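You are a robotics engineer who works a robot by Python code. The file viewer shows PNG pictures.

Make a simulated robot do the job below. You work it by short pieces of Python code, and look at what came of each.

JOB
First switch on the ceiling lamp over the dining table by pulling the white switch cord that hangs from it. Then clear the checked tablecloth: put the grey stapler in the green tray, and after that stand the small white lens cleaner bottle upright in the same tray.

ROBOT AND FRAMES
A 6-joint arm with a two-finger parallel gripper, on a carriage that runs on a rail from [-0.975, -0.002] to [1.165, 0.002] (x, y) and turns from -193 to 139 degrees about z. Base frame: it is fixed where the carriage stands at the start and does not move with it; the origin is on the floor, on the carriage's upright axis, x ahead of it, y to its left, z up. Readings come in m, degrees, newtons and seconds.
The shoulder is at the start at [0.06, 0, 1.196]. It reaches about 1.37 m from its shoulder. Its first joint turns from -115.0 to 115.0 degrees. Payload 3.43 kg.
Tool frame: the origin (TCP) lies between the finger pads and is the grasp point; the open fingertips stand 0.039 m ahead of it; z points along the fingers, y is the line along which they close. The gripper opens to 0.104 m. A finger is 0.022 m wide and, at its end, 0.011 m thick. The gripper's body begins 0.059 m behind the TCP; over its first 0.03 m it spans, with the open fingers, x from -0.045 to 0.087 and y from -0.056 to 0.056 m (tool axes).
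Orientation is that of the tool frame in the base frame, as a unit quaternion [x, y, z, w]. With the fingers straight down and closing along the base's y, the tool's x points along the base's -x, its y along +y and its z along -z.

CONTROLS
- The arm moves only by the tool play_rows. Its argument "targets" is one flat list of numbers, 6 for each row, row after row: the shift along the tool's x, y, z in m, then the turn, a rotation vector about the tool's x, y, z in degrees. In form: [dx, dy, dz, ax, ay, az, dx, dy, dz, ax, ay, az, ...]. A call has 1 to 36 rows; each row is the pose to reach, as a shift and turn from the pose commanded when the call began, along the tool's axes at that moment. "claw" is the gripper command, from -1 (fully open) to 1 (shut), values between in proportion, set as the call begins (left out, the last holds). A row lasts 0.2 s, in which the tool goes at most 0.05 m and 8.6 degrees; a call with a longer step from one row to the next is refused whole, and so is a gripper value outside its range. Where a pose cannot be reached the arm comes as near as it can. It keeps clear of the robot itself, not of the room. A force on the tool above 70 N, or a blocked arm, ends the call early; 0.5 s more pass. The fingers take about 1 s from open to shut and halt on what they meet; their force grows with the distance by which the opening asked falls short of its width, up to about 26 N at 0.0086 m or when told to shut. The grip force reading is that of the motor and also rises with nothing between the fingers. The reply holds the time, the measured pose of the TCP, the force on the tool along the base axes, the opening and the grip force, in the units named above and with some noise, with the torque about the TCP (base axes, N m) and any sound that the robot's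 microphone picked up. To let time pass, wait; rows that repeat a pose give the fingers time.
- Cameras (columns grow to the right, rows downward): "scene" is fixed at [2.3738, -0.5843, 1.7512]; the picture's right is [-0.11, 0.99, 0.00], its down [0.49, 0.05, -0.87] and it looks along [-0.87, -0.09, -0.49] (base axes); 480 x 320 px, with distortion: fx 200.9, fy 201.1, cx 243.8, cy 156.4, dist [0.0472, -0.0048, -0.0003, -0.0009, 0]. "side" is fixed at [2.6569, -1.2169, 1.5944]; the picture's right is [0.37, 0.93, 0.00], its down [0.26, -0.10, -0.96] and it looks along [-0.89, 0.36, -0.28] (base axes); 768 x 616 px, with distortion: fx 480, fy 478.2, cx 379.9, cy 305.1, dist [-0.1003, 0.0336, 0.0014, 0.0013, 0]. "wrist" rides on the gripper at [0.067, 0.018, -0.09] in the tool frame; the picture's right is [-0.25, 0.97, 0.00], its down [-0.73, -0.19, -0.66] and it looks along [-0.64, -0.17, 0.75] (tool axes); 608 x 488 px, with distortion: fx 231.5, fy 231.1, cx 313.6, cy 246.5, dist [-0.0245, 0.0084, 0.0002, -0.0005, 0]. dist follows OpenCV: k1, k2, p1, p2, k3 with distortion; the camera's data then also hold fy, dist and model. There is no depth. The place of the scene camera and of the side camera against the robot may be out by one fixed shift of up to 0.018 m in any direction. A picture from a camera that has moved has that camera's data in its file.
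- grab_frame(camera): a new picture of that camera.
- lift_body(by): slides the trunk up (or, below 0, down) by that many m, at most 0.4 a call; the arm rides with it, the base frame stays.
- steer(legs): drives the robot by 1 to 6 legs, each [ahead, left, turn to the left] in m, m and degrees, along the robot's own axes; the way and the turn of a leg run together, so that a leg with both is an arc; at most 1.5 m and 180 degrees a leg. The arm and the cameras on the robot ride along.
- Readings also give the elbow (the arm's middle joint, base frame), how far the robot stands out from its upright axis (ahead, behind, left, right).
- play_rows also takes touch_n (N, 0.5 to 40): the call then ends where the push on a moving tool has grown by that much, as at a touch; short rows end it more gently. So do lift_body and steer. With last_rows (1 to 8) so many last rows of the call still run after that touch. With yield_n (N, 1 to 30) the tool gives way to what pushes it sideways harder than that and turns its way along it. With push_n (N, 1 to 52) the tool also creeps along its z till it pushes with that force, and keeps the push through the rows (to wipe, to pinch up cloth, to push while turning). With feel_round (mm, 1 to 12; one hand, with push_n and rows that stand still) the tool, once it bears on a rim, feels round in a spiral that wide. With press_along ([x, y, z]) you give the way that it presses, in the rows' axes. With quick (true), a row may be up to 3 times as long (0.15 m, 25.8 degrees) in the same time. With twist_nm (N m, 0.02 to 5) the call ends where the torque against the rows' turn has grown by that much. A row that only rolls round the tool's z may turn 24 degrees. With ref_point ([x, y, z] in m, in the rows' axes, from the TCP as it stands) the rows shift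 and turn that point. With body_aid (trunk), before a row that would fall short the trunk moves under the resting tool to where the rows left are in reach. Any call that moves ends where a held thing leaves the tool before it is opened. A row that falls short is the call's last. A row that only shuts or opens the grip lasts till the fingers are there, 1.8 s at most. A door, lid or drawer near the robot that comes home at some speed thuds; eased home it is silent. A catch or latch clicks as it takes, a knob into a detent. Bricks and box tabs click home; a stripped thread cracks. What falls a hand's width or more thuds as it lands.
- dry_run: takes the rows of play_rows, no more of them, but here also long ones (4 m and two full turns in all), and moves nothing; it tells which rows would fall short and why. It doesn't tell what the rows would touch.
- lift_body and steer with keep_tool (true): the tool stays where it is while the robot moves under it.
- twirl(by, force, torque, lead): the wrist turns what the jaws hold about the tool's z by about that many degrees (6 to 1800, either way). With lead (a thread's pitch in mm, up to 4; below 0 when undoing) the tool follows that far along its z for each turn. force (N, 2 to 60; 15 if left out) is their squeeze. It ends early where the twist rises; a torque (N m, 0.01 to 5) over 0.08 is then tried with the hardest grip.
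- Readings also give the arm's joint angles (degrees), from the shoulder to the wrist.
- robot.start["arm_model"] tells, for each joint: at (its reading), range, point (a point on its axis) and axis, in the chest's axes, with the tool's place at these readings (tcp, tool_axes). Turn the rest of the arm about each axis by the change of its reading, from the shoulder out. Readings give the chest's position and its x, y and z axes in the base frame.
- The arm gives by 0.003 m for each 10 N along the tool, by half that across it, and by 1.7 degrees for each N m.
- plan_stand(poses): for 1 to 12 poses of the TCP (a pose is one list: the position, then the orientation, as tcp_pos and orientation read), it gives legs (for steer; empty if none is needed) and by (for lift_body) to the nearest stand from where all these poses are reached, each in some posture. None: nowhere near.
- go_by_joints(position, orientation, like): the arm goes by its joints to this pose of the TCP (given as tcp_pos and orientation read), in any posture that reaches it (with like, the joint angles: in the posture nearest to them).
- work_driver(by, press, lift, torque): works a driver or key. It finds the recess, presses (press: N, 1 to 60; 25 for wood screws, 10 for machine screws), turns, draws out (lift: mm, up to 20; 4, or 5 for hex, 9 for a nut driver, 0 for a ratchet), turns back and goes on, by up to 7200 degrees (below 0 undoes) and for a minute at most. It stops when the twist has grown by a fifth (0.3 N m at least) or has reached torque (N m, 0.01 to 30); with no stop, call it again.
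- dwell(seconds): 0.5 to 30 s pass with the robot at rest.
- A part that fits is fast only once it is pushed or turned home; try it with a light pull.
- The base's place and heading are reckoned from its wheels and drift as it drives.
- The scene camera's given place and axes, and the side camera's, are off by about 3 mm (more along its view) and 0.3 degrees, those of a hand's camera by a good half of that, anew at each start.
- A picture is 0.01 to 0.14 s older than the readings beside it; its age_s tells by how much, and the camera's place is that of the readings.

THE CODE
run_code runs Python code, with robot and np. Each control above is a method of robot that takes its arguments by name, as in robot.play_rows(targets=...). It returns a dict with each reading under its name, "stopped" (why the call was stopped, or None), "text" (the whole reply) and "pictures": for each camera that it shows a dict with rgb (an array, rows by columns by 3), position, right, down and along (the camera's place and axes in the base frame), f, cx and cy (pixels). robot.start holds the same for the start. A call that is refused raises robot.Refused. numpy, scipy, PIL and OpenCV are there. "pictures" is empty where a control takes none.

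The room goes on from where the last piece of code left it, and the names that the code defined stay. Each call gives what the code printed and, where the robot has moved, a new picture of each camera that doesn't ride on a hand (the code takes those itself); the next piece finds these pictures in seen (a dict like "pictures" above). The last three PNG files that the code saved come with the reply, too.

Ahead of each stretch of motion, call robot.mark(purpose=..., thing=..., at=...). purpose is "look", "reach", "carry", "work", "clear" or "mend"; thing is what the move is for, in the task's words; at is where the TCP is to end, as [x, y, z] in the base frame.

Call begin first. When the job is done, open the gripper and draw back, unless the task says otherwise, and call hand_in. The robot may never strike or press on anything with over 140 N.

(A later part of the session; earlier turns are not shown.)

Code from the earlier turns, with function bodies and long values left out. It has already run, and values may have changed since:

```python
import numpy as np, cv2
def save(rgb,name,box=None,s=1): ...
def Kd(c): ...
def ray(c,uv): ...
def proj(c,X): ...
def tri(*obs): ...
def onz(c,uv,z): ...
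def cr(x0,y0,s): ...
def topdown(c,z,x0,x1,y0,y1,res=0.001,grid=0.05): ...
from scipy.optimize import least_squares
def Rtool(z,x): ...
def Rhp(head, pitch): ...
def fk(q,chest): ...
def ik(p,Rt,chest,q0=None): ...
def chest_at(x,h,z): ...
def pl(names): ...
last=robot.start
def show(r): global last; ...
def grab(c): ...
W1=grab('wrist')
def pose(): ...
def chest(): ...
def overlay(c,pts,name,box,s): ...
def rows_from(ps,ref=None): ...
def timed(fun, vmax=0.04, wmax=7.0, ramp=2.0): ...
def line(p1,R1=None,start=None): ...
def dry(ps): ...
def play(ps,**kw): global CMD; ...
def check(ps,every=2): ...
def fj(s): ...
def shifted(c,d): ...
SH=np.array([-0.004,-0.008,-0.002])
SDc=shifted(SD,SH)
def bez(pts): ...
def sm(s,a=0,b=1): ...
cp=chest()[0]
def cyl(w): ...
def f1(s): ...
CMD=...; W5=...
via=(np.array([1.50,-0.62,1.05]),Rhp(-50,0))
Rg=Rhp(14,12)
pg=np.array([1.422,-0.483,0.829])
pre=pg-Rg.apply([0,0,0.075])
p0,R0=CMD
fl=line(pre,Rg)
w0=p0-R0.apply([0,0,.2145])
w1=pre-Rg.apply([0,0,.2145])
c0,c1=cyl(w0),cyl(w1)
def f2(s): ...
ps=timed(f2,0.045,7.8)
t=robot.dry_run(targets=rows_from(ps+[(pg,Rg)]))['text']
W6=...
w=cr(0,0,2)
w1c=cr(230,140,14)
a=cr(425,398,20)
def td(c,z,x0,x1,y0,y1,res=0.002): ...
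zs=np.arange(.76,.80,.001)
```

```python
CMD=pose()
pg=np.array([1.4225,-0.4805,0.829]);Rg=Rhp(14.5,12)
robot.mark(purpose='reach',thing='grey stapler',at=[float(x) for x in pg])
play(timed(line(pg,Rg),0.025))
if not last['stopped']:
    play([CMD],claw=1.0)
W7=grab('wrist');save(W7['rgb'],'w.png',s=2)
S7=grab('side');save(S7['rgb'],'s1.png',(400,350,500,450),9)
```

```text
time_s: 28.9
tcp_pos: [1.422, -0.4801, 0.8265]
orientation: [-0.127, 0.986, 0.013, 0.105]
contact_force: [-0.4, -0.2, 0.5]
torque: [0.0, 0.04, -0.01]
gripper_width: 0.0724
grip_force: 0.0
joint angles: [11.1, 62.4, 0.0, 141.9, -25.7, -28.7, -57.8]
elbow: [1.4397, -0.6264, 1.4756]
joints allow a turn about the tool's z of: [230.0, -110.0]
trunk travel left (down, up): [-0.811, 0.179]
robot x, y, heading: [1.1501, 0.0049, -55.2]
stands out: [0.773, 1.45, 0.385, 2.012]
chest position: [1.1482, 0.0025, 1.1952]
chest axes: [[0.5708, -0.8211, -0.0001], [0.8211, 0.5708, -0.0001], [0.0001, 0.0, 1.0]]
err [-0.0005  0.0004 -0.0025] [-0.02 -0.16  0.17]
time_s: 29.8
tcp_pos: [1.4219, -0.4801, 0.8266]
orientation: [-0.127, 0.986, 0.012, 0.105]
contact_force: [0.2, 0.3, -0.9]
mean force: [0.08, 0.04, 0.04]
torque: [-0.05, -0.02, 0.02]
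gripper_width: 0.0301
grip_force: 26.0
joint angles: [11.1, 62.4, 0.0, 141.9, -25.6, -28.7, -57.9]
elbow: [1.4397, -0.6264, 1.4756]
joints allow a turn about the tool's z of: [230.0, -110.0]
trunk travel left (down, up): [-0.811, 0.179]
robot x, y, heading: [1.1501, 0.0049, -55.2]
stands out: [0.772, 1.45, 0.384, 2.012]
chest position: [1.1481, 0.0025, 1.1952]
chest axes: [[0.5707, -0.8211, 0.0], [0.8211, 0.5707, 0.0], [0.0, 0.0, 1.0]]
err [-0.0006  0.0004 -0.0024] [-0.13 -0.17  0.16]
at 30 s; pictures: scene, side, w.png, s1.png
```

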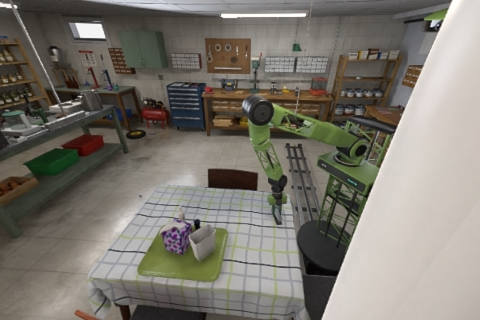

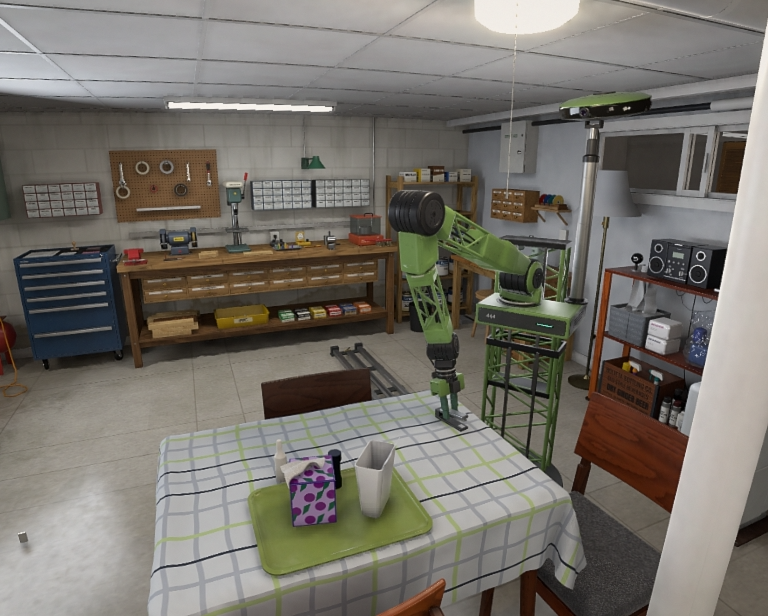

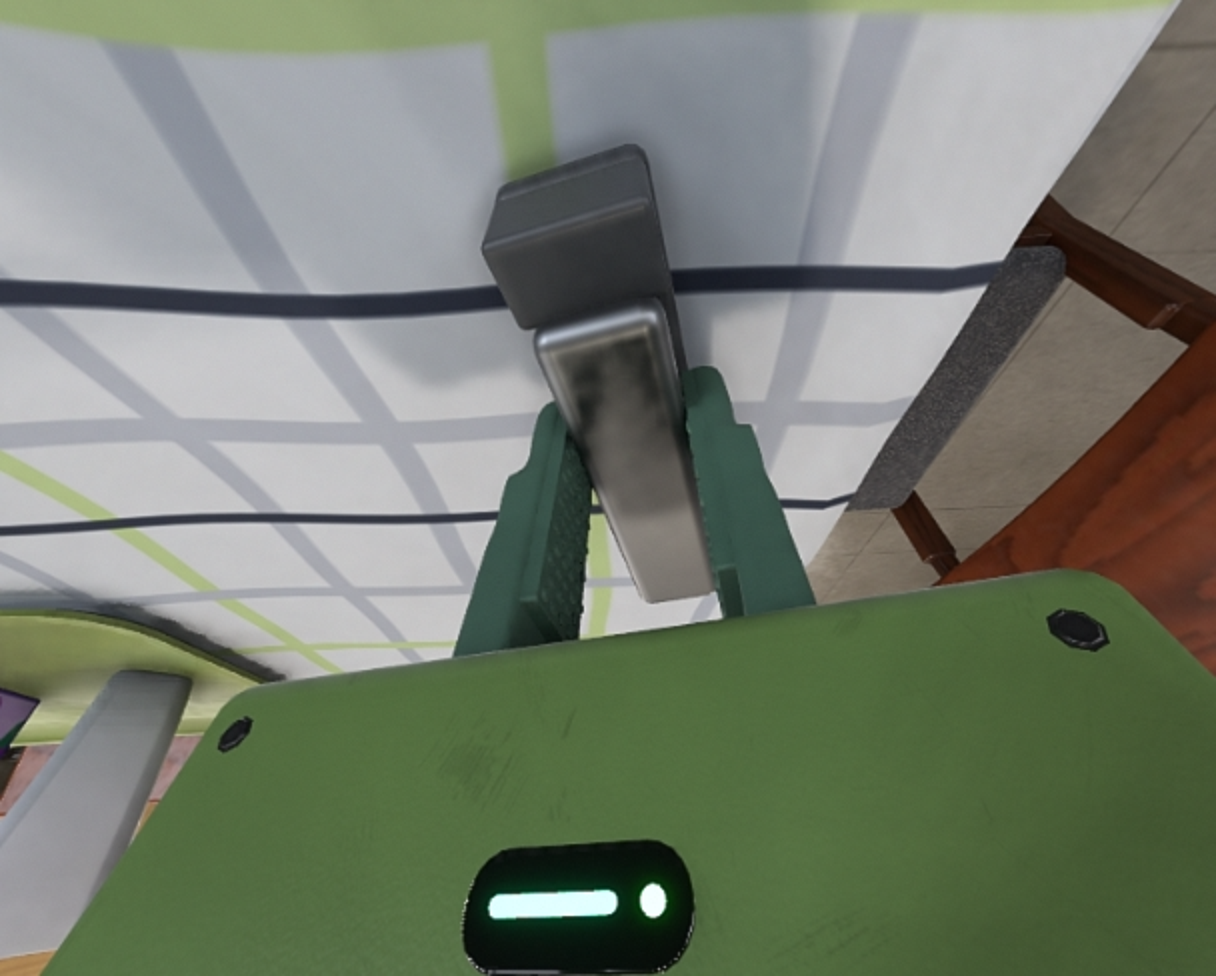

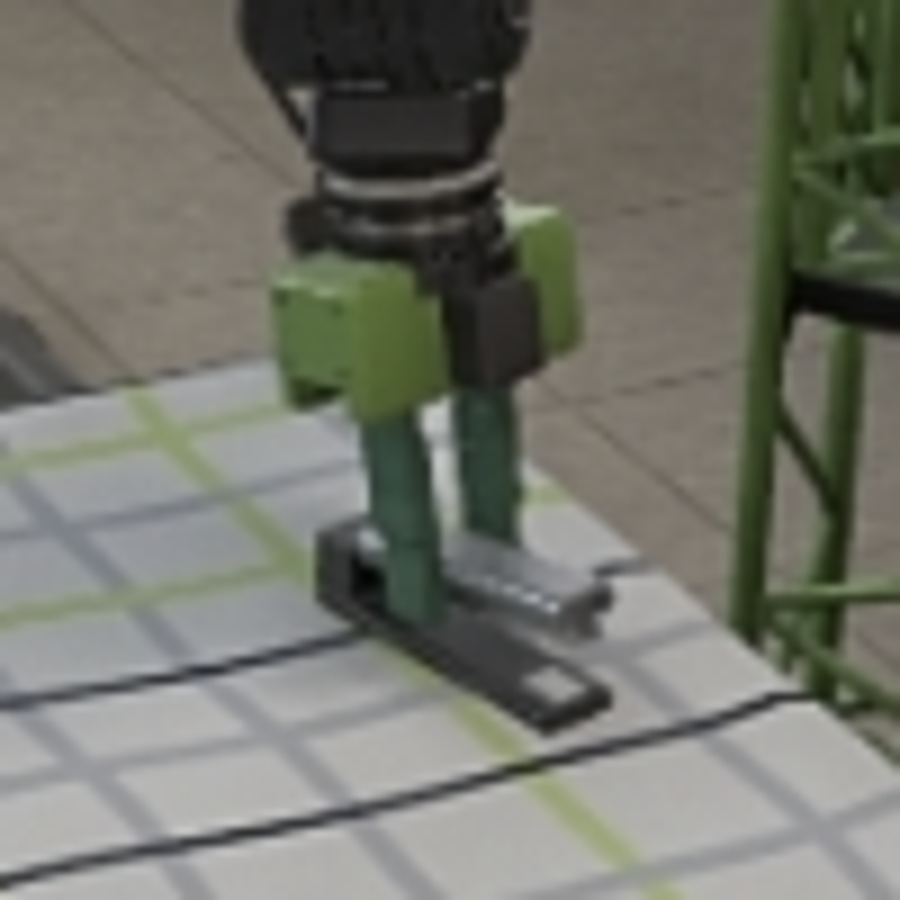

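```python
GZ=pose()[0][2]
robot.mark(purpose='carry',thing='grey stapler',at=[1.816,-1.02,0.831])
play(timed(line(CMD[0]+np.array([0.006,-0.01,0.06])),0.025))
W8=grab('wrist');save(W8['rgb'],'w.png',s=2)
S8=grab('side');save(S8['rgb'],'s1.png',(400,340,500,440),9)
print(tri((W5,cr(250,125,7)(915,775)),(SDc,cr(220,380,4)(660,330))))
for z in (.934,.95,.965,.98):print(onz(W5,cr(250,125,7)(915,775),z),onz(W5,cr(250,125,7)(705,748),z))
```

```text
time_s: 31.4
tcp_pos: [1.4263, -0.4896, 0.8881]
orientation: [-0.127, 0.986, 0.013, 0.105]
contact_force: [0.8, 0.6, -1.2]
torque: [0.0, -0.02, -0.01]
gripper_width: 0.0301
grip_force: 26.2
joint angles: [11.0, 55.3, 0.0, 142.6, -32.0, -23.1, -50.8]
elbow: [1.4246, -0.5902, 1.5496]
joints allow a turn about the tool's z of: [220.0, -120.0]
trunk travel left (down, up): [-0.811, 0.179]
robot x, y, heading: [1.1501, 0.0049, -55.2]
stands out: [0.732, 1.45, 0.385, 2.012]
chest position: [1.1482, 0.0026, 1.1952]
chest axes: [[0.5707, -0.8211, 0.0], [0.8211, 0.5707, -0.0001], [0.0001, 0.0001, 1.0]]
err [-0.0022  0.0009 -0.0009] [-0.02 -0.16  0.17]
(array([ 1.801 , -0.8683,  0.9584]), [0.0025, 0.0025])
[ 1.8376 -0.9013  0.934 ] [ 1.7426 -0.9226  0.934 ]
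[ 1.8137 -0.8777  0.95  ] [ 1.7237 -0.8979  0.95  ]
[ 1.7914 -0.8556  0.965 ] [ 1.7059 -0.8747  0.965 ]
[ 1.7691 -0.8334  0.98  ] [ 1.6882 -0.8515  0.98  ]
at 31 s; pictures: scene, side, w.png, s1.png
```

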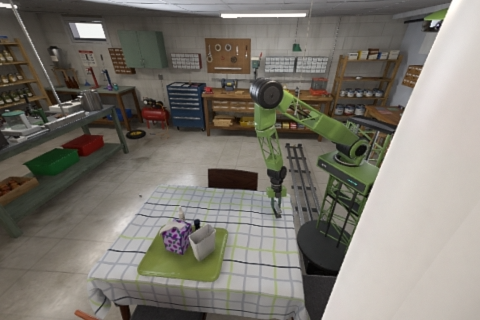

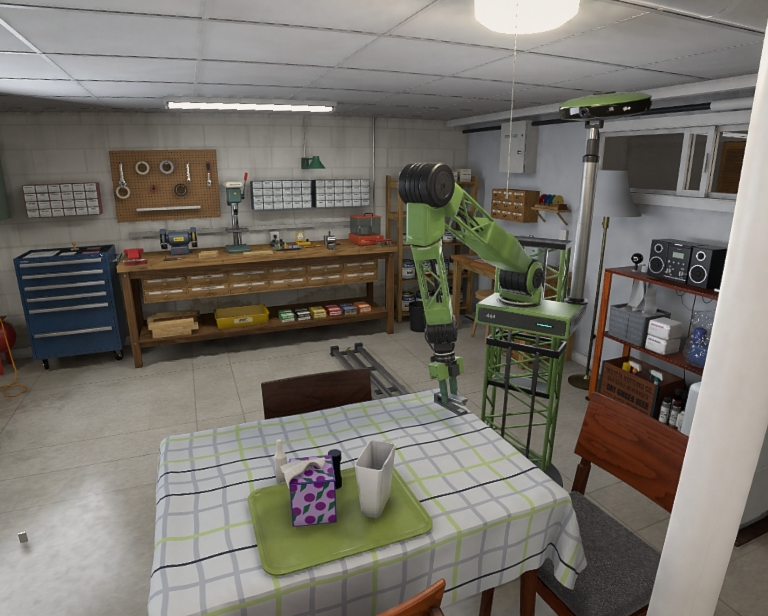

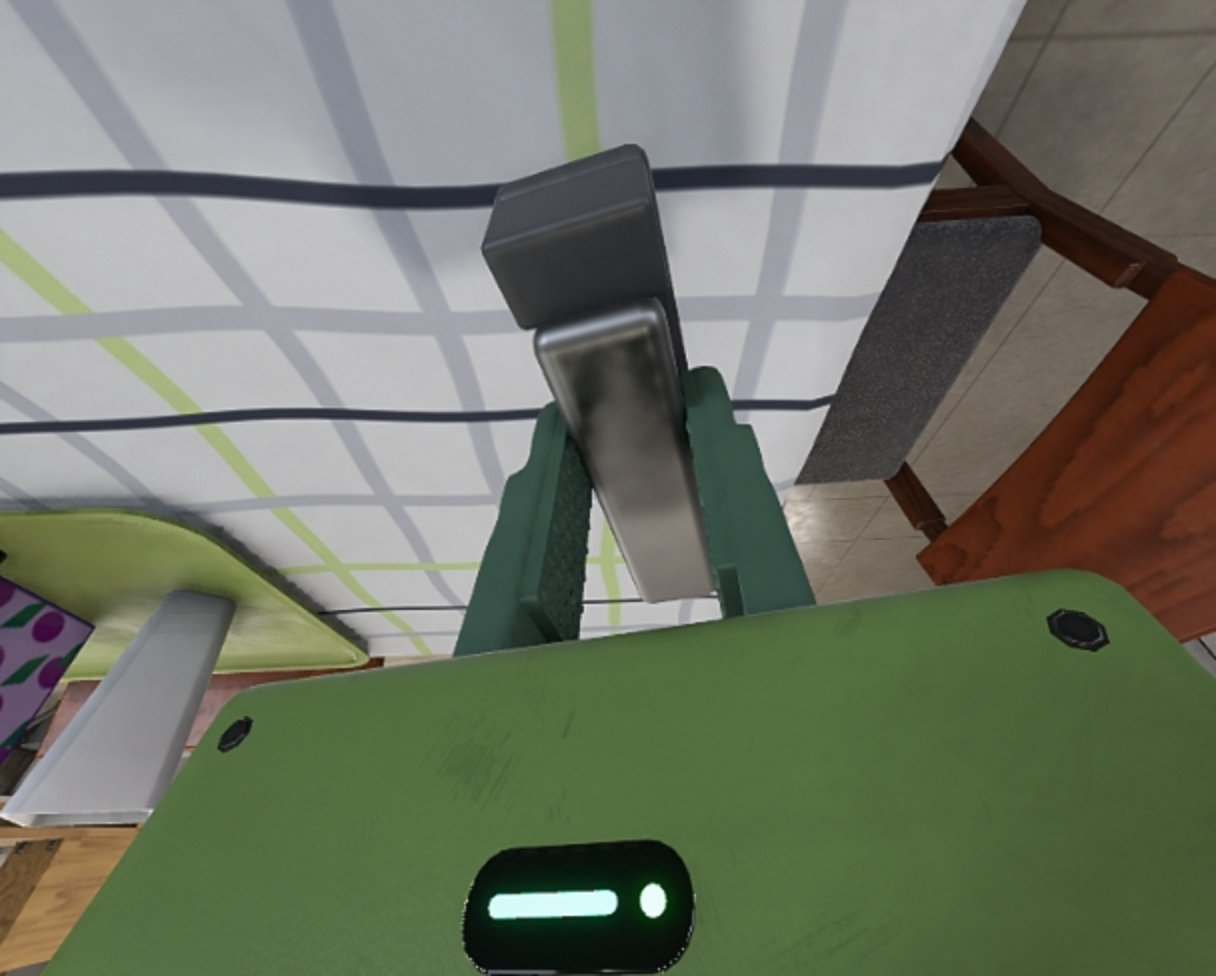

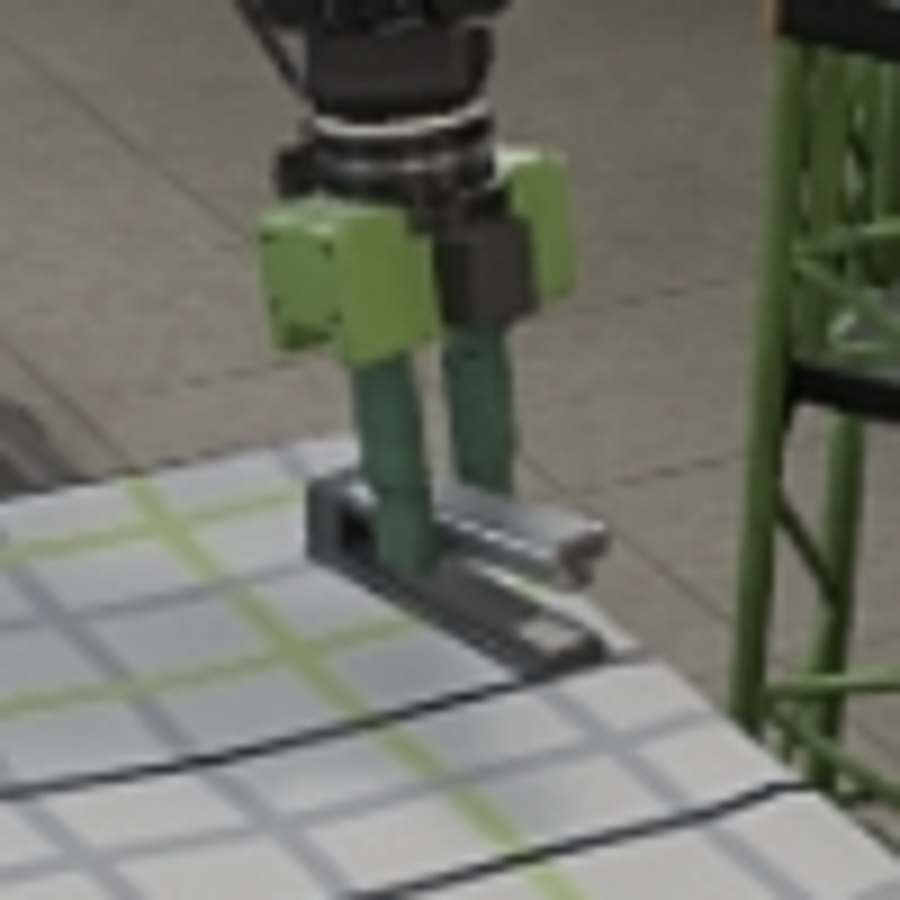

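```python
def wristpath(fw,R1,blend=(0,1)):
    # wrist centre follows fw(s); wrist joints blend, so that the straight wrist is crossed without a flip
    ch=chest();qa,_=ik(CMD[0],CMD[1],ch,last['joint angles'])
    def arm(w,q):
        def f(x):
            qq=q.copy();qq[[0,1,3]]=x;return fk(qq,ch)[2][5]-w
        qq=q.copy();qq[[0,1,3]]=least_squares(f,np.clip(q[[0,1,3]],[-100,-17,11],[100,150,159]),bounds=([-112,-18,10],[112,155,160]),x_scale=30).x;return qq
    S=np.linspace(0,1,61);Q=[];q=qa.copy()
    for s in S:q=arm(fw(s),q);Q.append(q.copy())
    Q=np.array(Q);g=Q[-1].copy();g[4]=0;g[5]=180-g[1]-g[3];g[6]=0
    qb,e=ik(fw(1.)+R1.apply([0,0,.2145]),R1,ch,g);print('end',qb.round(1),e)
    t=0.5*sm(S,*blend)+0.5*np.clip((S-blend[0])/(blend[1]-blend[0]),0,1)
    Q[:,4]=qa[4]+(qb[4]-qa[4])*t;Q[:,6]=qa[6]+(qb[6]-qa[6])*t
    sa,sb=qa[[1,3,5]].sum(),qb[[1,3,5]].sum();Q[:,5]=sa+(sb-sa)*t-Q[:,1]-Q[:,3]
    def f(s):
        q=np.array([np.interp(s,S,Q[:,i]) for i in range(7)]);return fk(q,ch)[:2]
    return f
Rp=Rhp(-90,12);pp=np.array([1.818,-1.02,1.0])
w0=CMD[0]-CMD[1].apply([0,0,.2145]);w1=pp-Rp.apply([0,0,.2145])
fw=bez([w0,w0+[0.06,-0.08,0.2],w1+[-0.03,-0.04,0.13],w1])
ps=timed(wristpath(fw,Rp,(0,0.9)),0.042,7.5,3);check(ps,1);dry(ps)
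print([np.degrees(np.arccos((r*Rhp(0,12).inv()).apply([0,0,1])[2])).round(0) for p,r in ps])
```

```text
end [ 0.4 75.   0.  35.6 -7.8 59.6 37.8] 2.200449316088406e-11
0 [ 1.429 -0.495  0.896] [ 11.  54.   0. 142. -32. -22. -50.] 0.0 elbow [ 1.42 -0.58  1.56]
1 [ 1.431 -0.508  0.911] [ 10.  52.   0. 141. -31. -19. -48.] 0.0 elbow [ 1.42 -0.57  1.58]
2 [ 1.436 -0.53   0.933] [ 10.  50.   0. 139. -31. -14. -45.] 0.0 elbow [ 1.42 -0.55  1.61]
3 [ 1.445 -0.56   0.958] [  9.  47.   0. 136. -29.  -9. -41.] 0.0 elbow [ 1.41 -0.53  1.63]
4 [ 1.457 -0.592  0.979] [  9.  45.   0. 132. -28.  -3. -37.] 0.0 elbow [ 1.41 -0.51  1.65]
5 [ 1.471 -0.624  0.997] [  8.  44.   0. 128. -27.   2. -32.] 0.0 elbow [ 1.41 -0.5   1.66]
6 [ 1.487 -0.657  1.014] [  7.  43.   0. 124. -26.   6. -27.] 0.0 elbow [ 1.42 -0.5   1.66]
7 [ 1.506 -0.689  1.028] [  7.  43.   0. 119. -24.  11. -23.] 0.0 elbow [ 1.42 -0.49  1.66]
8 [ 1.525 -0.721  1.04 ] [  6.  44.   0. 114. -23.  15. -18.] 0.0 elbow [ 1.43 -0.5   1.66]
9 [ 1.547 -0.753  1.051] [  6.  45.   0. 109. -22.  19. -13.] 0.0 elbow [ 1.43 -0.5   1.65]
10 [ 1.569 -0.785  1.059] [  5.  46.   0. 104. -20.  23.  -7.] 0.0 elbow [ 1.44 -0.51  1.64]
11 [ 1.593 -0.817  1.066] [  5.  47.   0.  98. -19.  27.  -2.] 0.0 elbow [ 1.45 -0.51  1.63]
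12 [ 1.617 -0.847  1.071] [  4.  49.   0.  92. -17.  31.   3.] 0.0 elbow [ 1.46 -0.52  1.61]
13 [ 1.643 -0.878  1.075] [  4.  51.   0.  86. -16.  35.   8.] 0.0 elbow [ 1.48 -0.53  1.59]
14 [ 1.67  -0.907  1.076] [  3.  54.   0.  79. -14.  39.  14.] 0.0 elbow [ 1.49 -0.55  1.56]
15 [ 1.698 -0.936  1.074] [  3.  57.   0.  72. -13.  43.  19.] 0.0 elbow [ 1.5  -0.56  1.53]
16 [ 1.726 -0.964  1.069] [  2.  60.   0.  64. -11.  47.  25.] 0.0 elbow [ 1.52 -0.57  1.5 ]
17 [ 1.756 -0.989  1.061] [  2.  64.   0.  55. -10.  52.  30.] 0.0 elbow [ 1.53 -0.59  1.45]
18 [ 1.785 -1.011  1.046] [ 1. 69.  0. 45. -8. 57. 35.] 0.0 elbow [ 1.55 -0.6   1.4 ]
19 [ 1.806 -1.021  1.025] [ 1. 73.  0. 38. -8. 60. 38.] 0.0 elbow [ 1.56 -0.61  1.35]
20 [ 1.815 -1.022  1.008] [ 1. 75.  0. 35. -8. 60. 38.] 0.0 elbow [ 1.56 -0.61  1.33]
21 [ 1.818 -1.02   1.   ] [ 0. 75.  0. 36. -8. 60. 38.] 0.0 elbow [ 1.57 -0.61  1.33]
dry: 22 every row is in reach
[np.float64(1.0), np.float64(2.0), np.float64(4.0), np.float64(7.0), np.float64(9.0), np.float64(11.0), np.float64(12.0), np.float64(13.0), np.float64(14.0), np.float64(13.0), np.float64(13.0), np.float64(12.0), np.float64(11.0), np.float64(10.0), np.float64(9.0), np.float64(7.0), np.float64(5.0), np.float64(3.0), np.float64(1.0), np.float64(0.0), np.float64(0.0), np.float64(0.0)]
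at 31 s; pictures: scene, side
```

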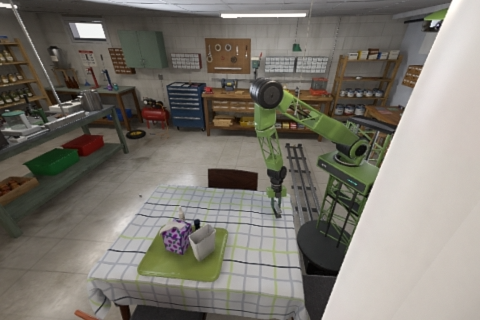

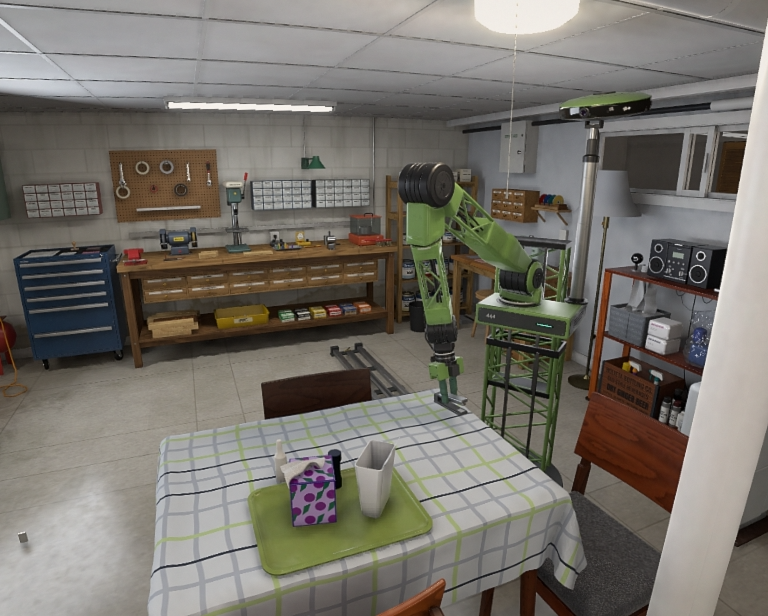

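```python
robot.mark(purpose='carry',thing='grey stapler',at=[1.816,-1.02,0.831])
play(ps)
W9=grab('wrist');save(W9['rgb'],'w.png',s=2)
S9=grab('side');save(S9['rgb'],'s1.png',(230,340,470,590),4)
save(topdown(W9,0.783,1.66,1.92,-1.22,-0.90,0.0004,0.02),'t1.png')
```

```text
time_s: 36.3
tcp_pos: [1.817, -1.0193, 0.9987]
orientation: [0.704, 0.703, -0.074, 0.073]
contact_force: [0.5, 0.1, -2.2]
torque: [-0.01, -0.01, -0.01]
gripper_width: 0.0301
grip_force: 26.4
joint angles: [0.5, 75.2, 0.0, 35.5, -7.9, 59.8, 37.8]
elbow: [1.5648, -0.6071, 1.3249]
joints allow a turn about the tool's z of: [130.0, -210.0]
trunk travel left (down, up): [-0.811, 0.179]
robot x, y, heading: [1.1501, 0.0049, -55.2]
stands out: [1.263, 1.45, 0.384, 2.012]
chest position: [1.1481, 0.0024, 1.1952]
chest axes: [[0.5707, -0.8212, 0.0], [0.8212, 0.5707, 0.0], [0.0, 0.0, 1.0]]
err [-0.001   0.0007 -0.0013] [ 0.07  0.07 -0.09]
at 36 s; pictures: scene, side, w.png, s1.png, t1.png
```

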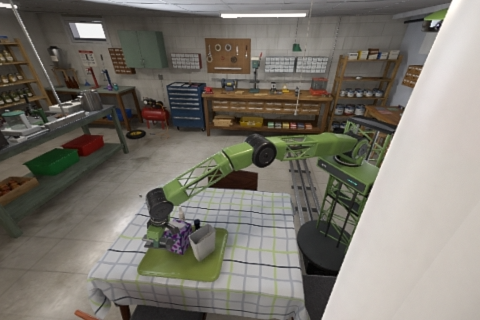

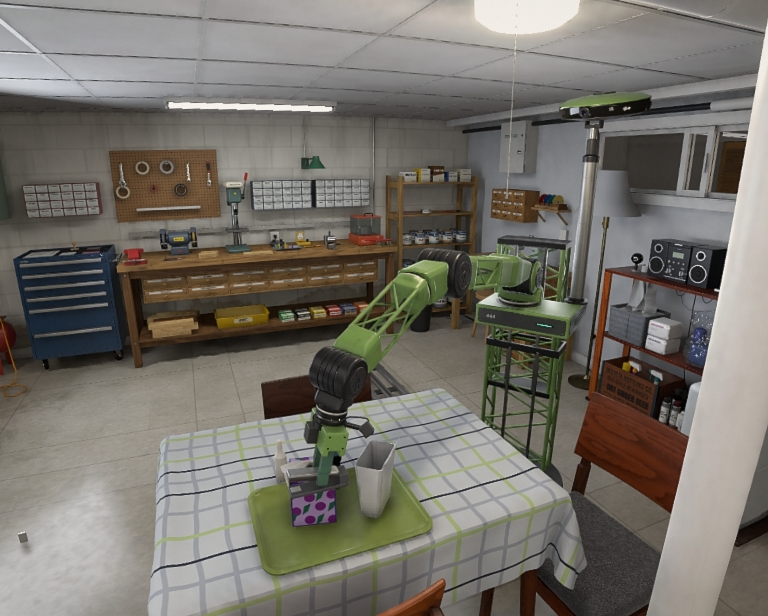

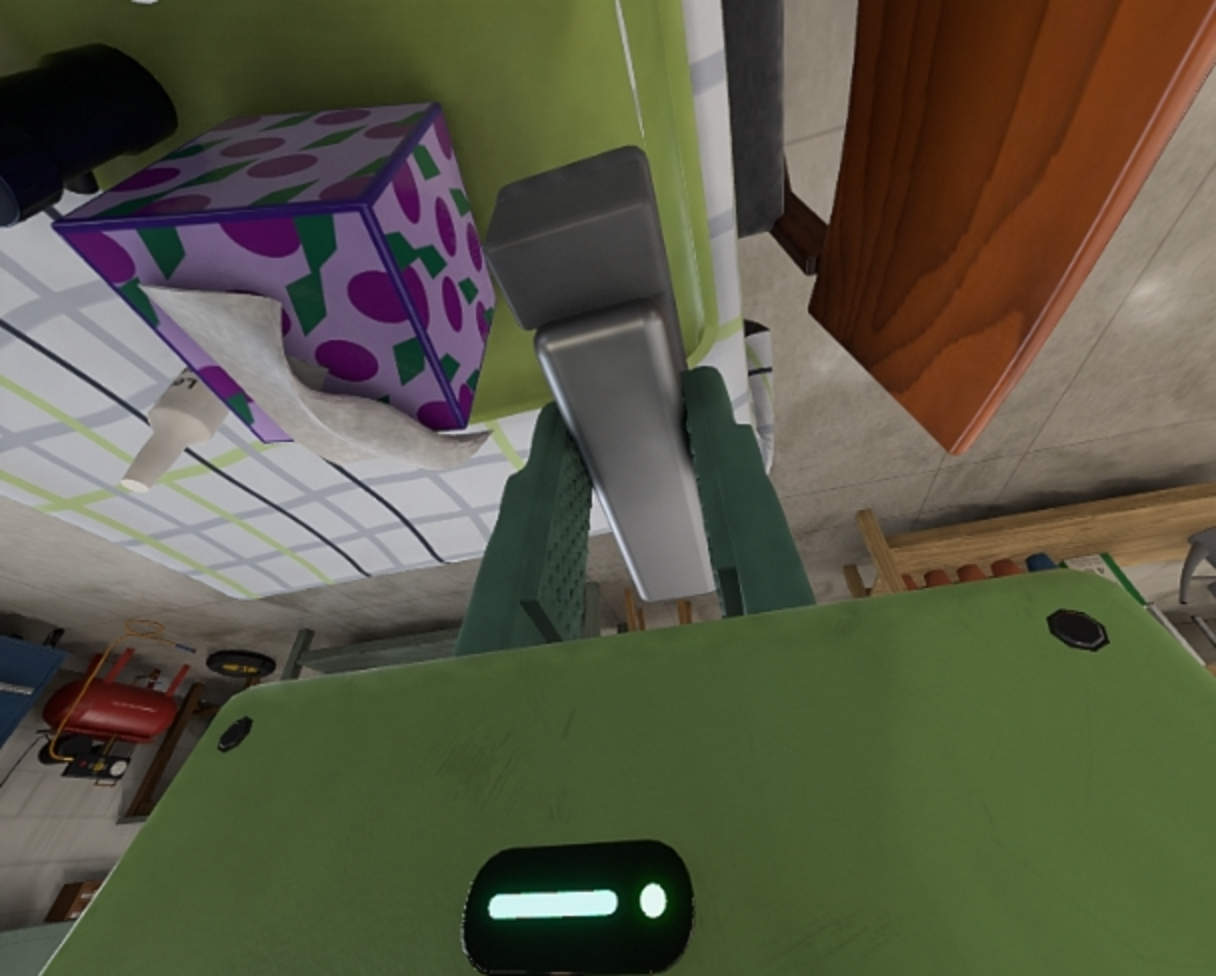

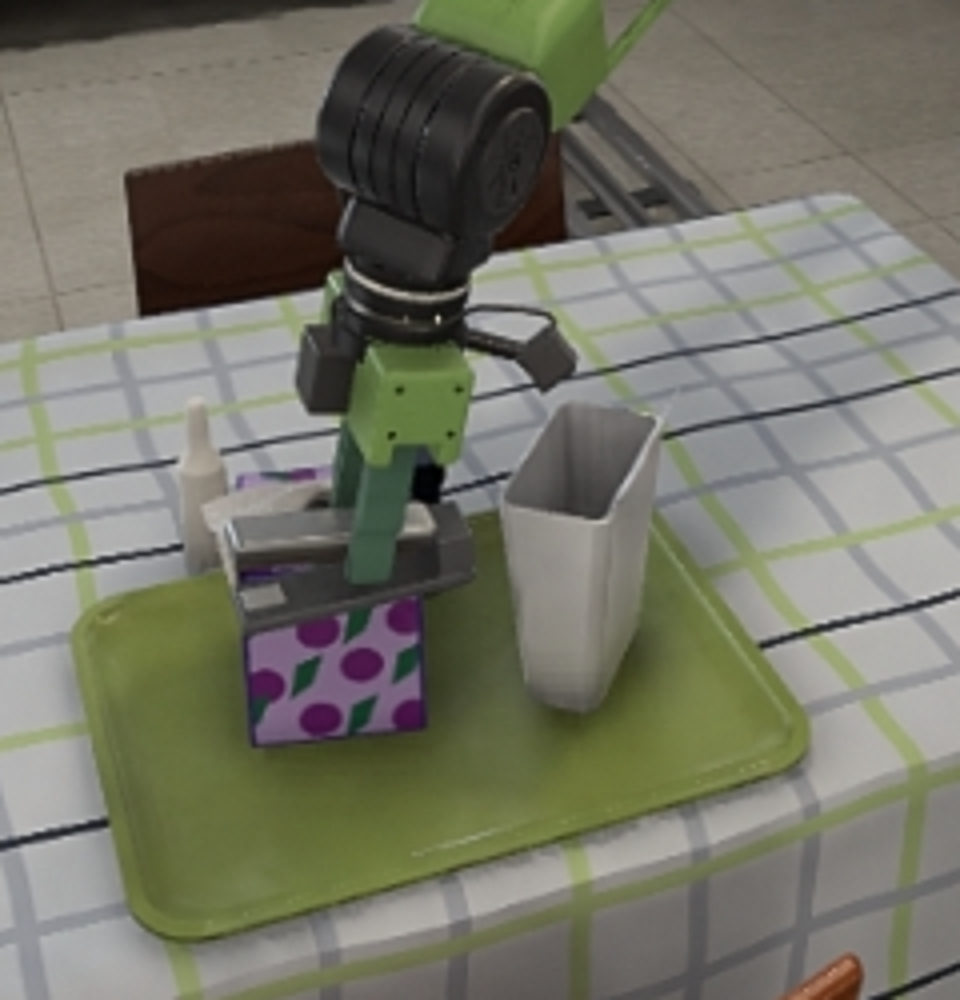

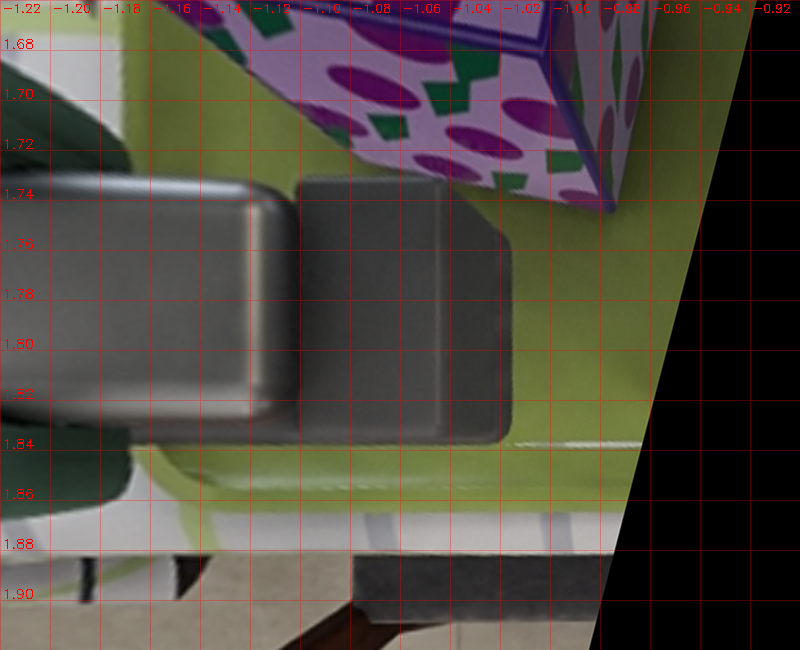

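```python
w=cr(0,0,2);a=cr(230,340,4);S9c=shifted(S9,SH)
print('chair',tri((W9,w(955,452)),(S9c,a(850,955))),[onz(W9,w(955,452),z) for z in (.82,.85,.88,.91)],[onz(S9c,a(850,955),z) for z in (.82,.85,.88)])
print('box top',[onz(W9,w(*u),.902) for u in [(367,207),(465,427),(55,226),(265,440)]],'tissue',onz(W9,w(489,433),.90))
print('box corner',tri((W9,w(367,207)),(W5,cr(250,125,7)(636,738)),(SDc,cr(220,380,4)(460,402))))
print('bottle top',tri((W9,w(135,486)),(SDc,cr(220,380,4)(236,240)),(W1,cr(210,245,9)(130,625))))
print('flap',tri((W5,cr(250,125,7)(915,775)),(S9c,a(678,388))))
psd=timed(line([1.817,-1.022,0.843],Rp),0.03)
pst=[(np.array([1.817,-1.022,0.843-0.002*i]),Rp) for i in range(1,11)]
check(psd+pst,4);dry(psd+pst)
```

```text
chair (array([ 2.0015, -0.9698,  0.9511]), [0.1327, 0.1327]) [array([ 2.0462, -1.2883,  0.82  ]), array([ 2.021 , -1.2464,  0.85  ]), array([ 1.9959, -1.2044,  0.88  ]), array([ 1.9707, -1.1625,  0.91  ])] [array([ 2.0202, -0.8387,  0.82  ]), array([ 2.0448, -0.8537,  0.85  ]), array([ 2.0693, -0.8687,  0.88  ])]
box top [array([ 1.7444, -0.9762,  0.902 ]), array([ 1.7236, -1.0748,  0.902 ]), array([ 1.6442, -0.9542,  0.902 ]), array([ 1.6247, -1.0532,  0.902 ])] tissue [ 1.7317 -1.0838  0.9   ]
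box corner (array([ 1.7458, -0.9746,  0.9036]), [0.0013, 0.0012, 0.0024])
bottle top (array([ 1.5254, -1.0603,  0.8986]), [0.0027, 0.0023, 0.0042])
flap (array([ 1.756 , -0.8177,  0.9889]), [0.0021, 0.0021])
0 [ 1.818 -1.02   0.992] [ 0. 75.  0. 36. -8. 59. 38.] 0.0 elbow [ 1.57 -0.61  1.32]
4 [ 1.817 -1.021  0.895] [ 0. 81.  0. 34. -8. 56. 38.] 0.0 elbow [ 1.57 -0.62  1.26]
8 [ 1.817 -1.022  0.841] [ 1. 85.  0. 30. -8. 55. 38.] 0.0 elbow [ 1.57 -0.62  1.21]
12 [ 1.817 -1.022  0.833] [ 1. 86.  0. 30. -8. 55. 39.] 0.0 elbow [ 1.57 -0.62  1.2 ]
16 [ 1.817 -1.022  0.825] [ 1. 86.  0. 29. -8. 55. 39.] 0.0 elbow [ 1.57 -0.62  1.19]
17 [ 1.817 -1.022  0.823] [ 1. 87.  0. 29. -8. 55. 39.] 0.0 elbow [ 1.57 -0.62  1.19]
dry: 18 every row is in reach
at 36 s; pictures: scene, side
```

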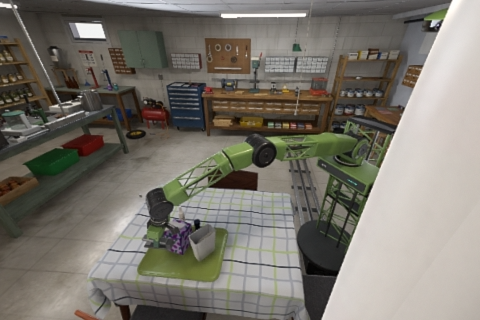

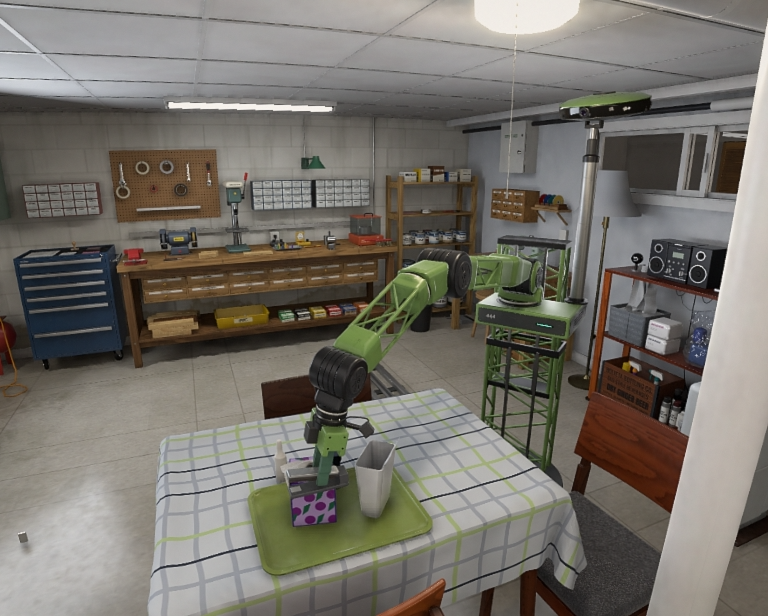

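```python
robot.mark(purpose='carry',thing='grey stapler',at=[1.817,-1.022,0.830])
play(psd)
if not last['stopped']:
    play(pst,touch_n=3.0)
W10=grab('wrist');save(W10['rgb'],'w.png',s=2)
S10=grab('side');save(S10['rgb'],'s1.png',(230,380,470,600),4)
```

```text
time_s: 38.3
tcp_pos: [1.8143, -1.0228, 0.8424]
orientation: [0.703, 0.703, -0.073, 0.073]
contact_force: [-0.7, -0.6, -1.1]
torque: [-0.02, -0.02, 0.01]
gripper_width: 0.0301
grip_force: 26.0
joint angles: [0.6, 84.9, 0.0, 30.9, -8.3, 54.7, 38.5]
elbow: [1.5694, -0.6181, 1.2109]
joints allow a turn about the tool's z of: [130.0, -210.0]
trunk travel left (down, up): [-0.811, 0.179]
robot x, y, heading: [1.1501, 0.0049, -55.2]
stands out: [1.263, 1.45, 0.384, 2.012]
chest position: [1.1481, 0.0024, 1.1952]
chest axes: [[0.5707, -0.8211, 0.0], [0.8211, 0.5707, 0.0], [0.0, 0.0, 1.0]]
err [-0.0027 -0.0008 -0.0006] [ 0.14 -0.   -0.  ]
time_s: 40.3
tcp_pos: [1.8145, -1.0228, 0.8305]
orientation: [0.704, 0.703, -0.074, 0.073]
contact_force: [-0.3, 0.7, -0.3]
torque: [-0.07, -0.02, -0.02]
gripper_width: 0.0301
grip_force: 26.3
joint angles: [0.6, 85.9, 0.0, 29.7, -8.4, 54.7, 38.6]
elbow: [1.5712, -0.6167, 1.1975]
joints allow a turn about the tool's z of: [130.0, -210.0]
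trunk travel left (down, up): [-0.811, 0.179]
robot x, y, heading: [1.1501, 0.0049, -55.2]
stands out: [1.264, 1.45, 0.384, 2.012]
chest position: [1.1481, 0.0025, 1.1952]
chest axes: [[0.5707, -0.8212, 0.0], [0.8212, 0.5707, 0.0], [0.0, 0.0, 1.0]]
stopped in row 8: the force on the tool changed by as much as was asked; the commanded pose now lies on the row's line, as far along as the tool got
STOPPED stopped in row 8: the force on the tool changed by as much as was asked; the commanded pose now lies on the row's line, as far along as the tool got
at 41 s; pictures: scene, side, w.png, s1.png
```

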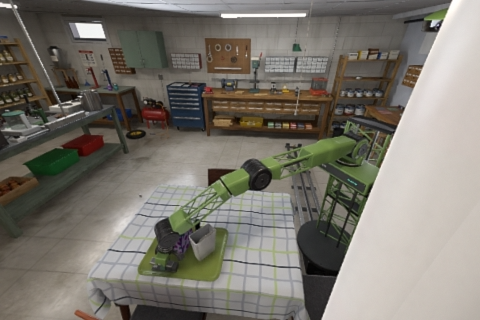

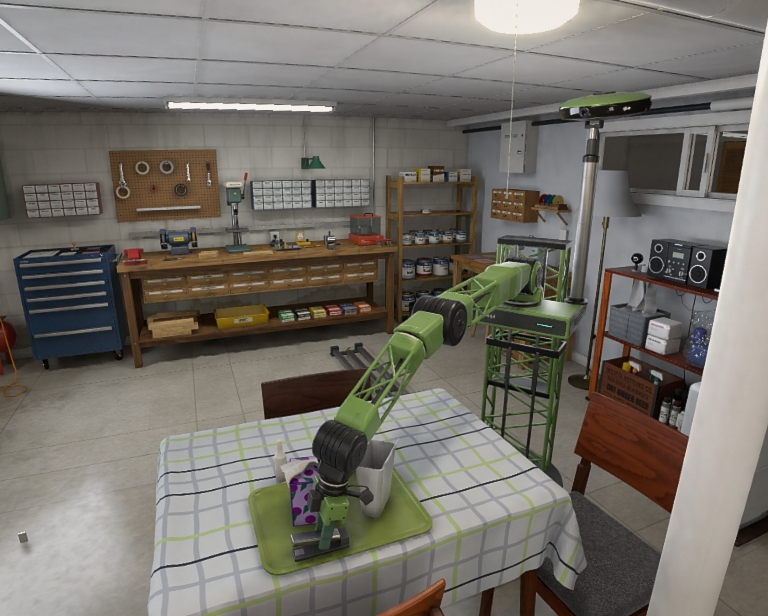

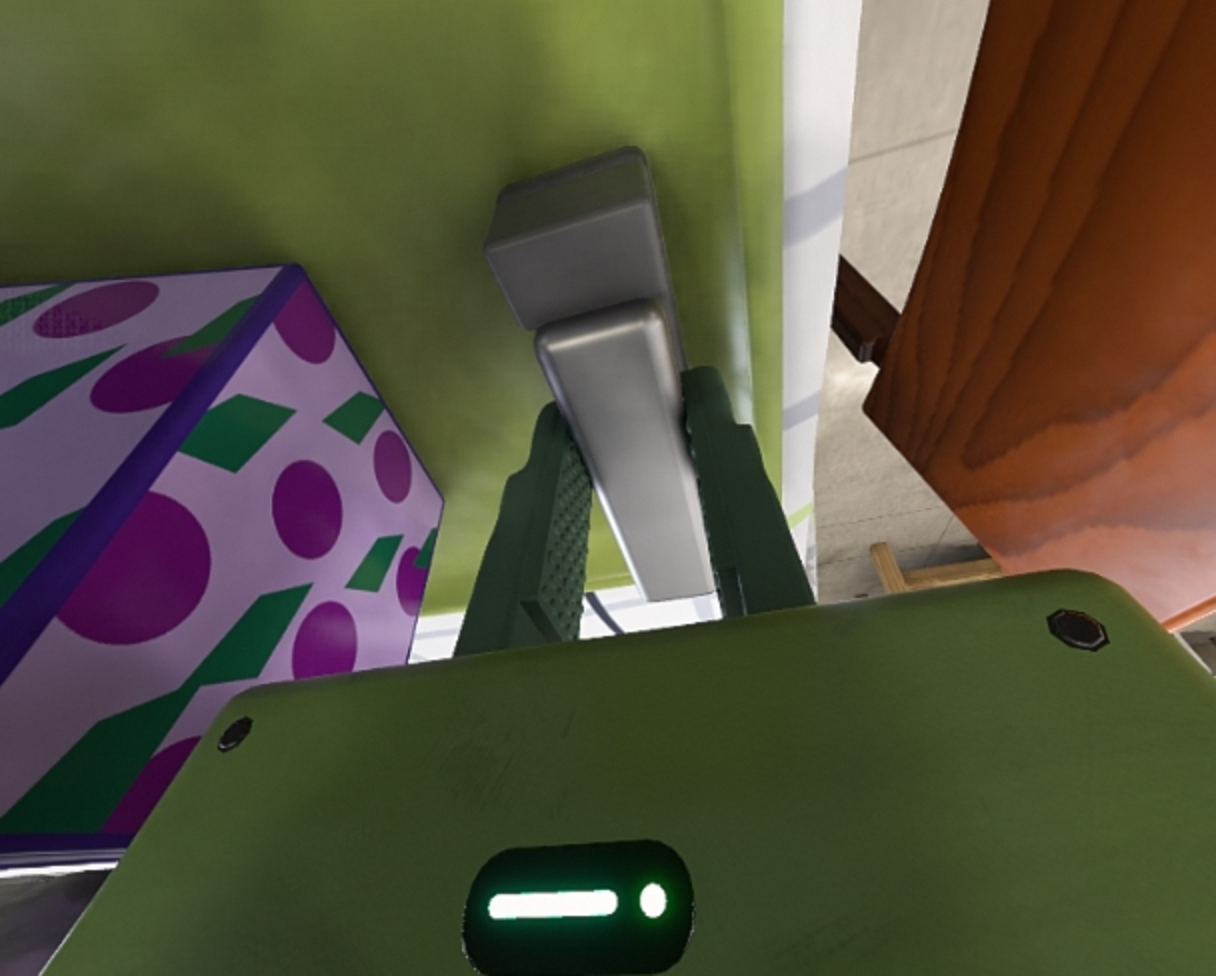

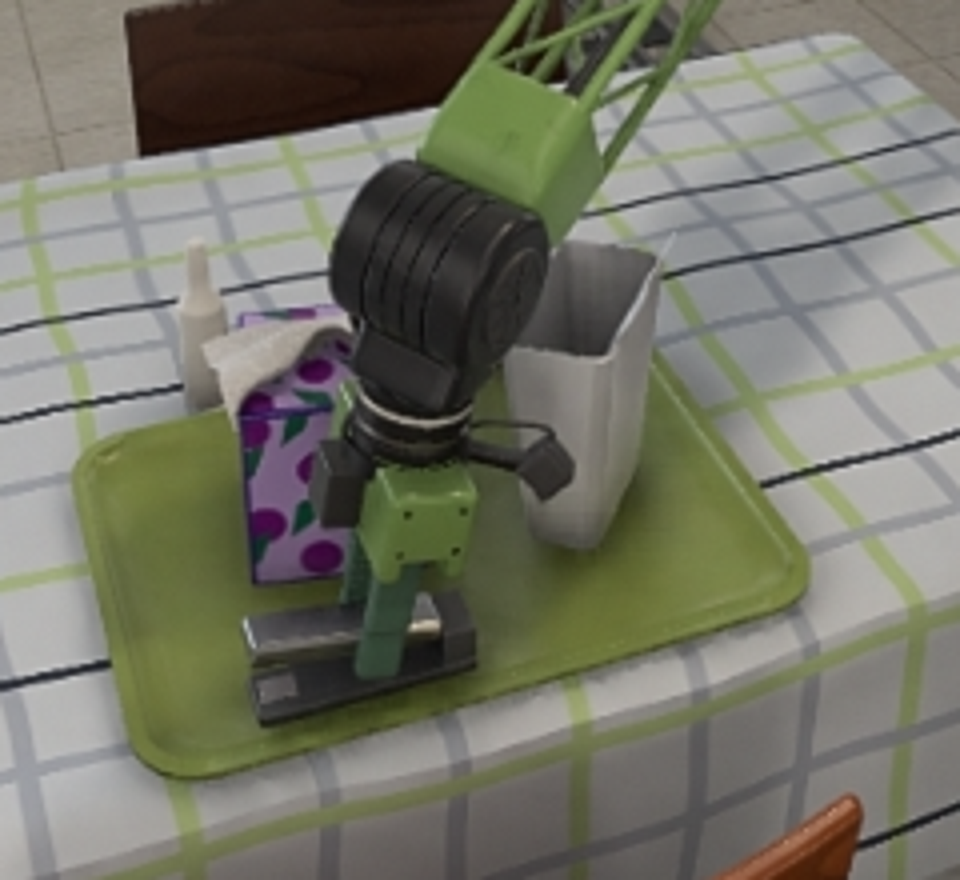

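```python
a=cr(220,380,4)
print('tissue',tri((W9,w(140,286)),(SDc,a(420,314))),tri((W9,w(328,458)),(SDc,a(243,345))),tri((W9,w(489,433)),(SDc,a(275,432))))
print('bottle shoulder',onz(SDc,a(240,310),.86),onz(SDc,a(240,310),.85))
Rb=Rhp(-70,12)
pb=np.array([1.526,-1.060,0.872])
preb=pb-Rb.apply([0,0,0.085])
p0,R0=CMD
fp=bez([p0,p0+[0,0,0.16],p0+[0.02,0,0.26],preb+[0.09,0.0,0.11],preb-Rb.apply([0,0,0.06]),preb])
fr=line(preb,Rb)
ps=timed(lambda s:(fp(s),fr(sm(s,0.3,0.9))[1]),0.04,7,2);check(ps,1);dry(ps)
```

```text
tissue (array([ 1.6613, -0.9732,  0.9108]), [0.0022, 0.0022]) (array([ 1.6385, -1.0777,  0.8971]), [0.0001, 0.0001]) (array([ 1.7357, -1.0787,  0.9042]), [0.0015, 0.0015])
bottle shoulder [ 1.5445 -1.0642  0.86  ] [ 1.5293 -1.062   0.85  ]
0 [ 1.815 -1.023  0.842] [ 1. 85.  0. 31. -8. 55. 38.] 0.0 elbow [ 1.57 -0.62  1.21]
1 [ 1.815 -1.023  0.869] [ 1. 83.  0. 32. -8. 55. 38.] 0.0 elbow [ 1.57 -0.62  1.23]
2 [ 1.814 -1.023  0.907] [ 1. 80.  0. 34. -8. 56. 38.] 0.0 elbow [ 1.57 -0.62  1.26]
3 [ 1.81  -1.023  0.945] [ 1. 78.  0. 36. -8. 57. 38.] 0.0 elbow [ 1.56 -0.61  1.3 ]
4 [ 1.799 -1.025  0.981] [ 1. 75.  0. 38. -8. 57. 37.] 0.0 elbow [ 1.56 -0.61  1.33]
5 [ 1.778 -1.026  1.012] [ 2. 72.  0. 42. -8. 56. 36.] 0.0 elbow [ 1.54 -0.61  1.37]
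6 [ 1.746 -1.029  1.032] [ 4. 69.  0. 47. -7. 54. 33.] 0.0 elbow [ 1.52 -0.61  1.4 ]
7 [ 1.709 -1.031  1.042] [ 6. 66.  0. 52. -6. 51. 28.] 0.0 elbow [ 1.5  -0.61  1.43]
8 [ 1.671 -1.033  1.043] [ 8. 64.  0. 57. -5. 47. 23.] 0.0 elbow [ 1.48 -0.62  1.45]
9 [ 1.634 -1.034  1.039] [10. 63.  0. 61. -4. 44. 16.] 0.0 elbow [ 1.45 -0.62  1.47]
10 [ 1.597 -1.036  1.029] [12. 62.  0. 65. -3. 41. 10.] 0.0 elbow [ 1.43 -0.63  1.48]
11 [ 1.562 -1.037  1.013] [14. 62.  0. 67. -1. 39.  4.] 0.0 elbow [ 1.41 -0.64  1.48]
12 [ 1.532 -1.039  0.99 ] [15. 63.  0. 69.  0. 36. -1.] 0.0 elbow [ 1.39 -0.64  1.47]
13 [ 1.521 -1.041  0.966] [16. 64.  0. 70.  0. 35. -2.] 0.0 elbow [ 1.39 -0.65  1.46]
14 [ 1.52  -1.043  0.955] [16. 65.  0. 69.  0. 34. -2.] 0.0 elbow [ 1.39 -0.66  1.45]
dry: 15 every row is in reach
at 41 s; pictures: scene, side
```

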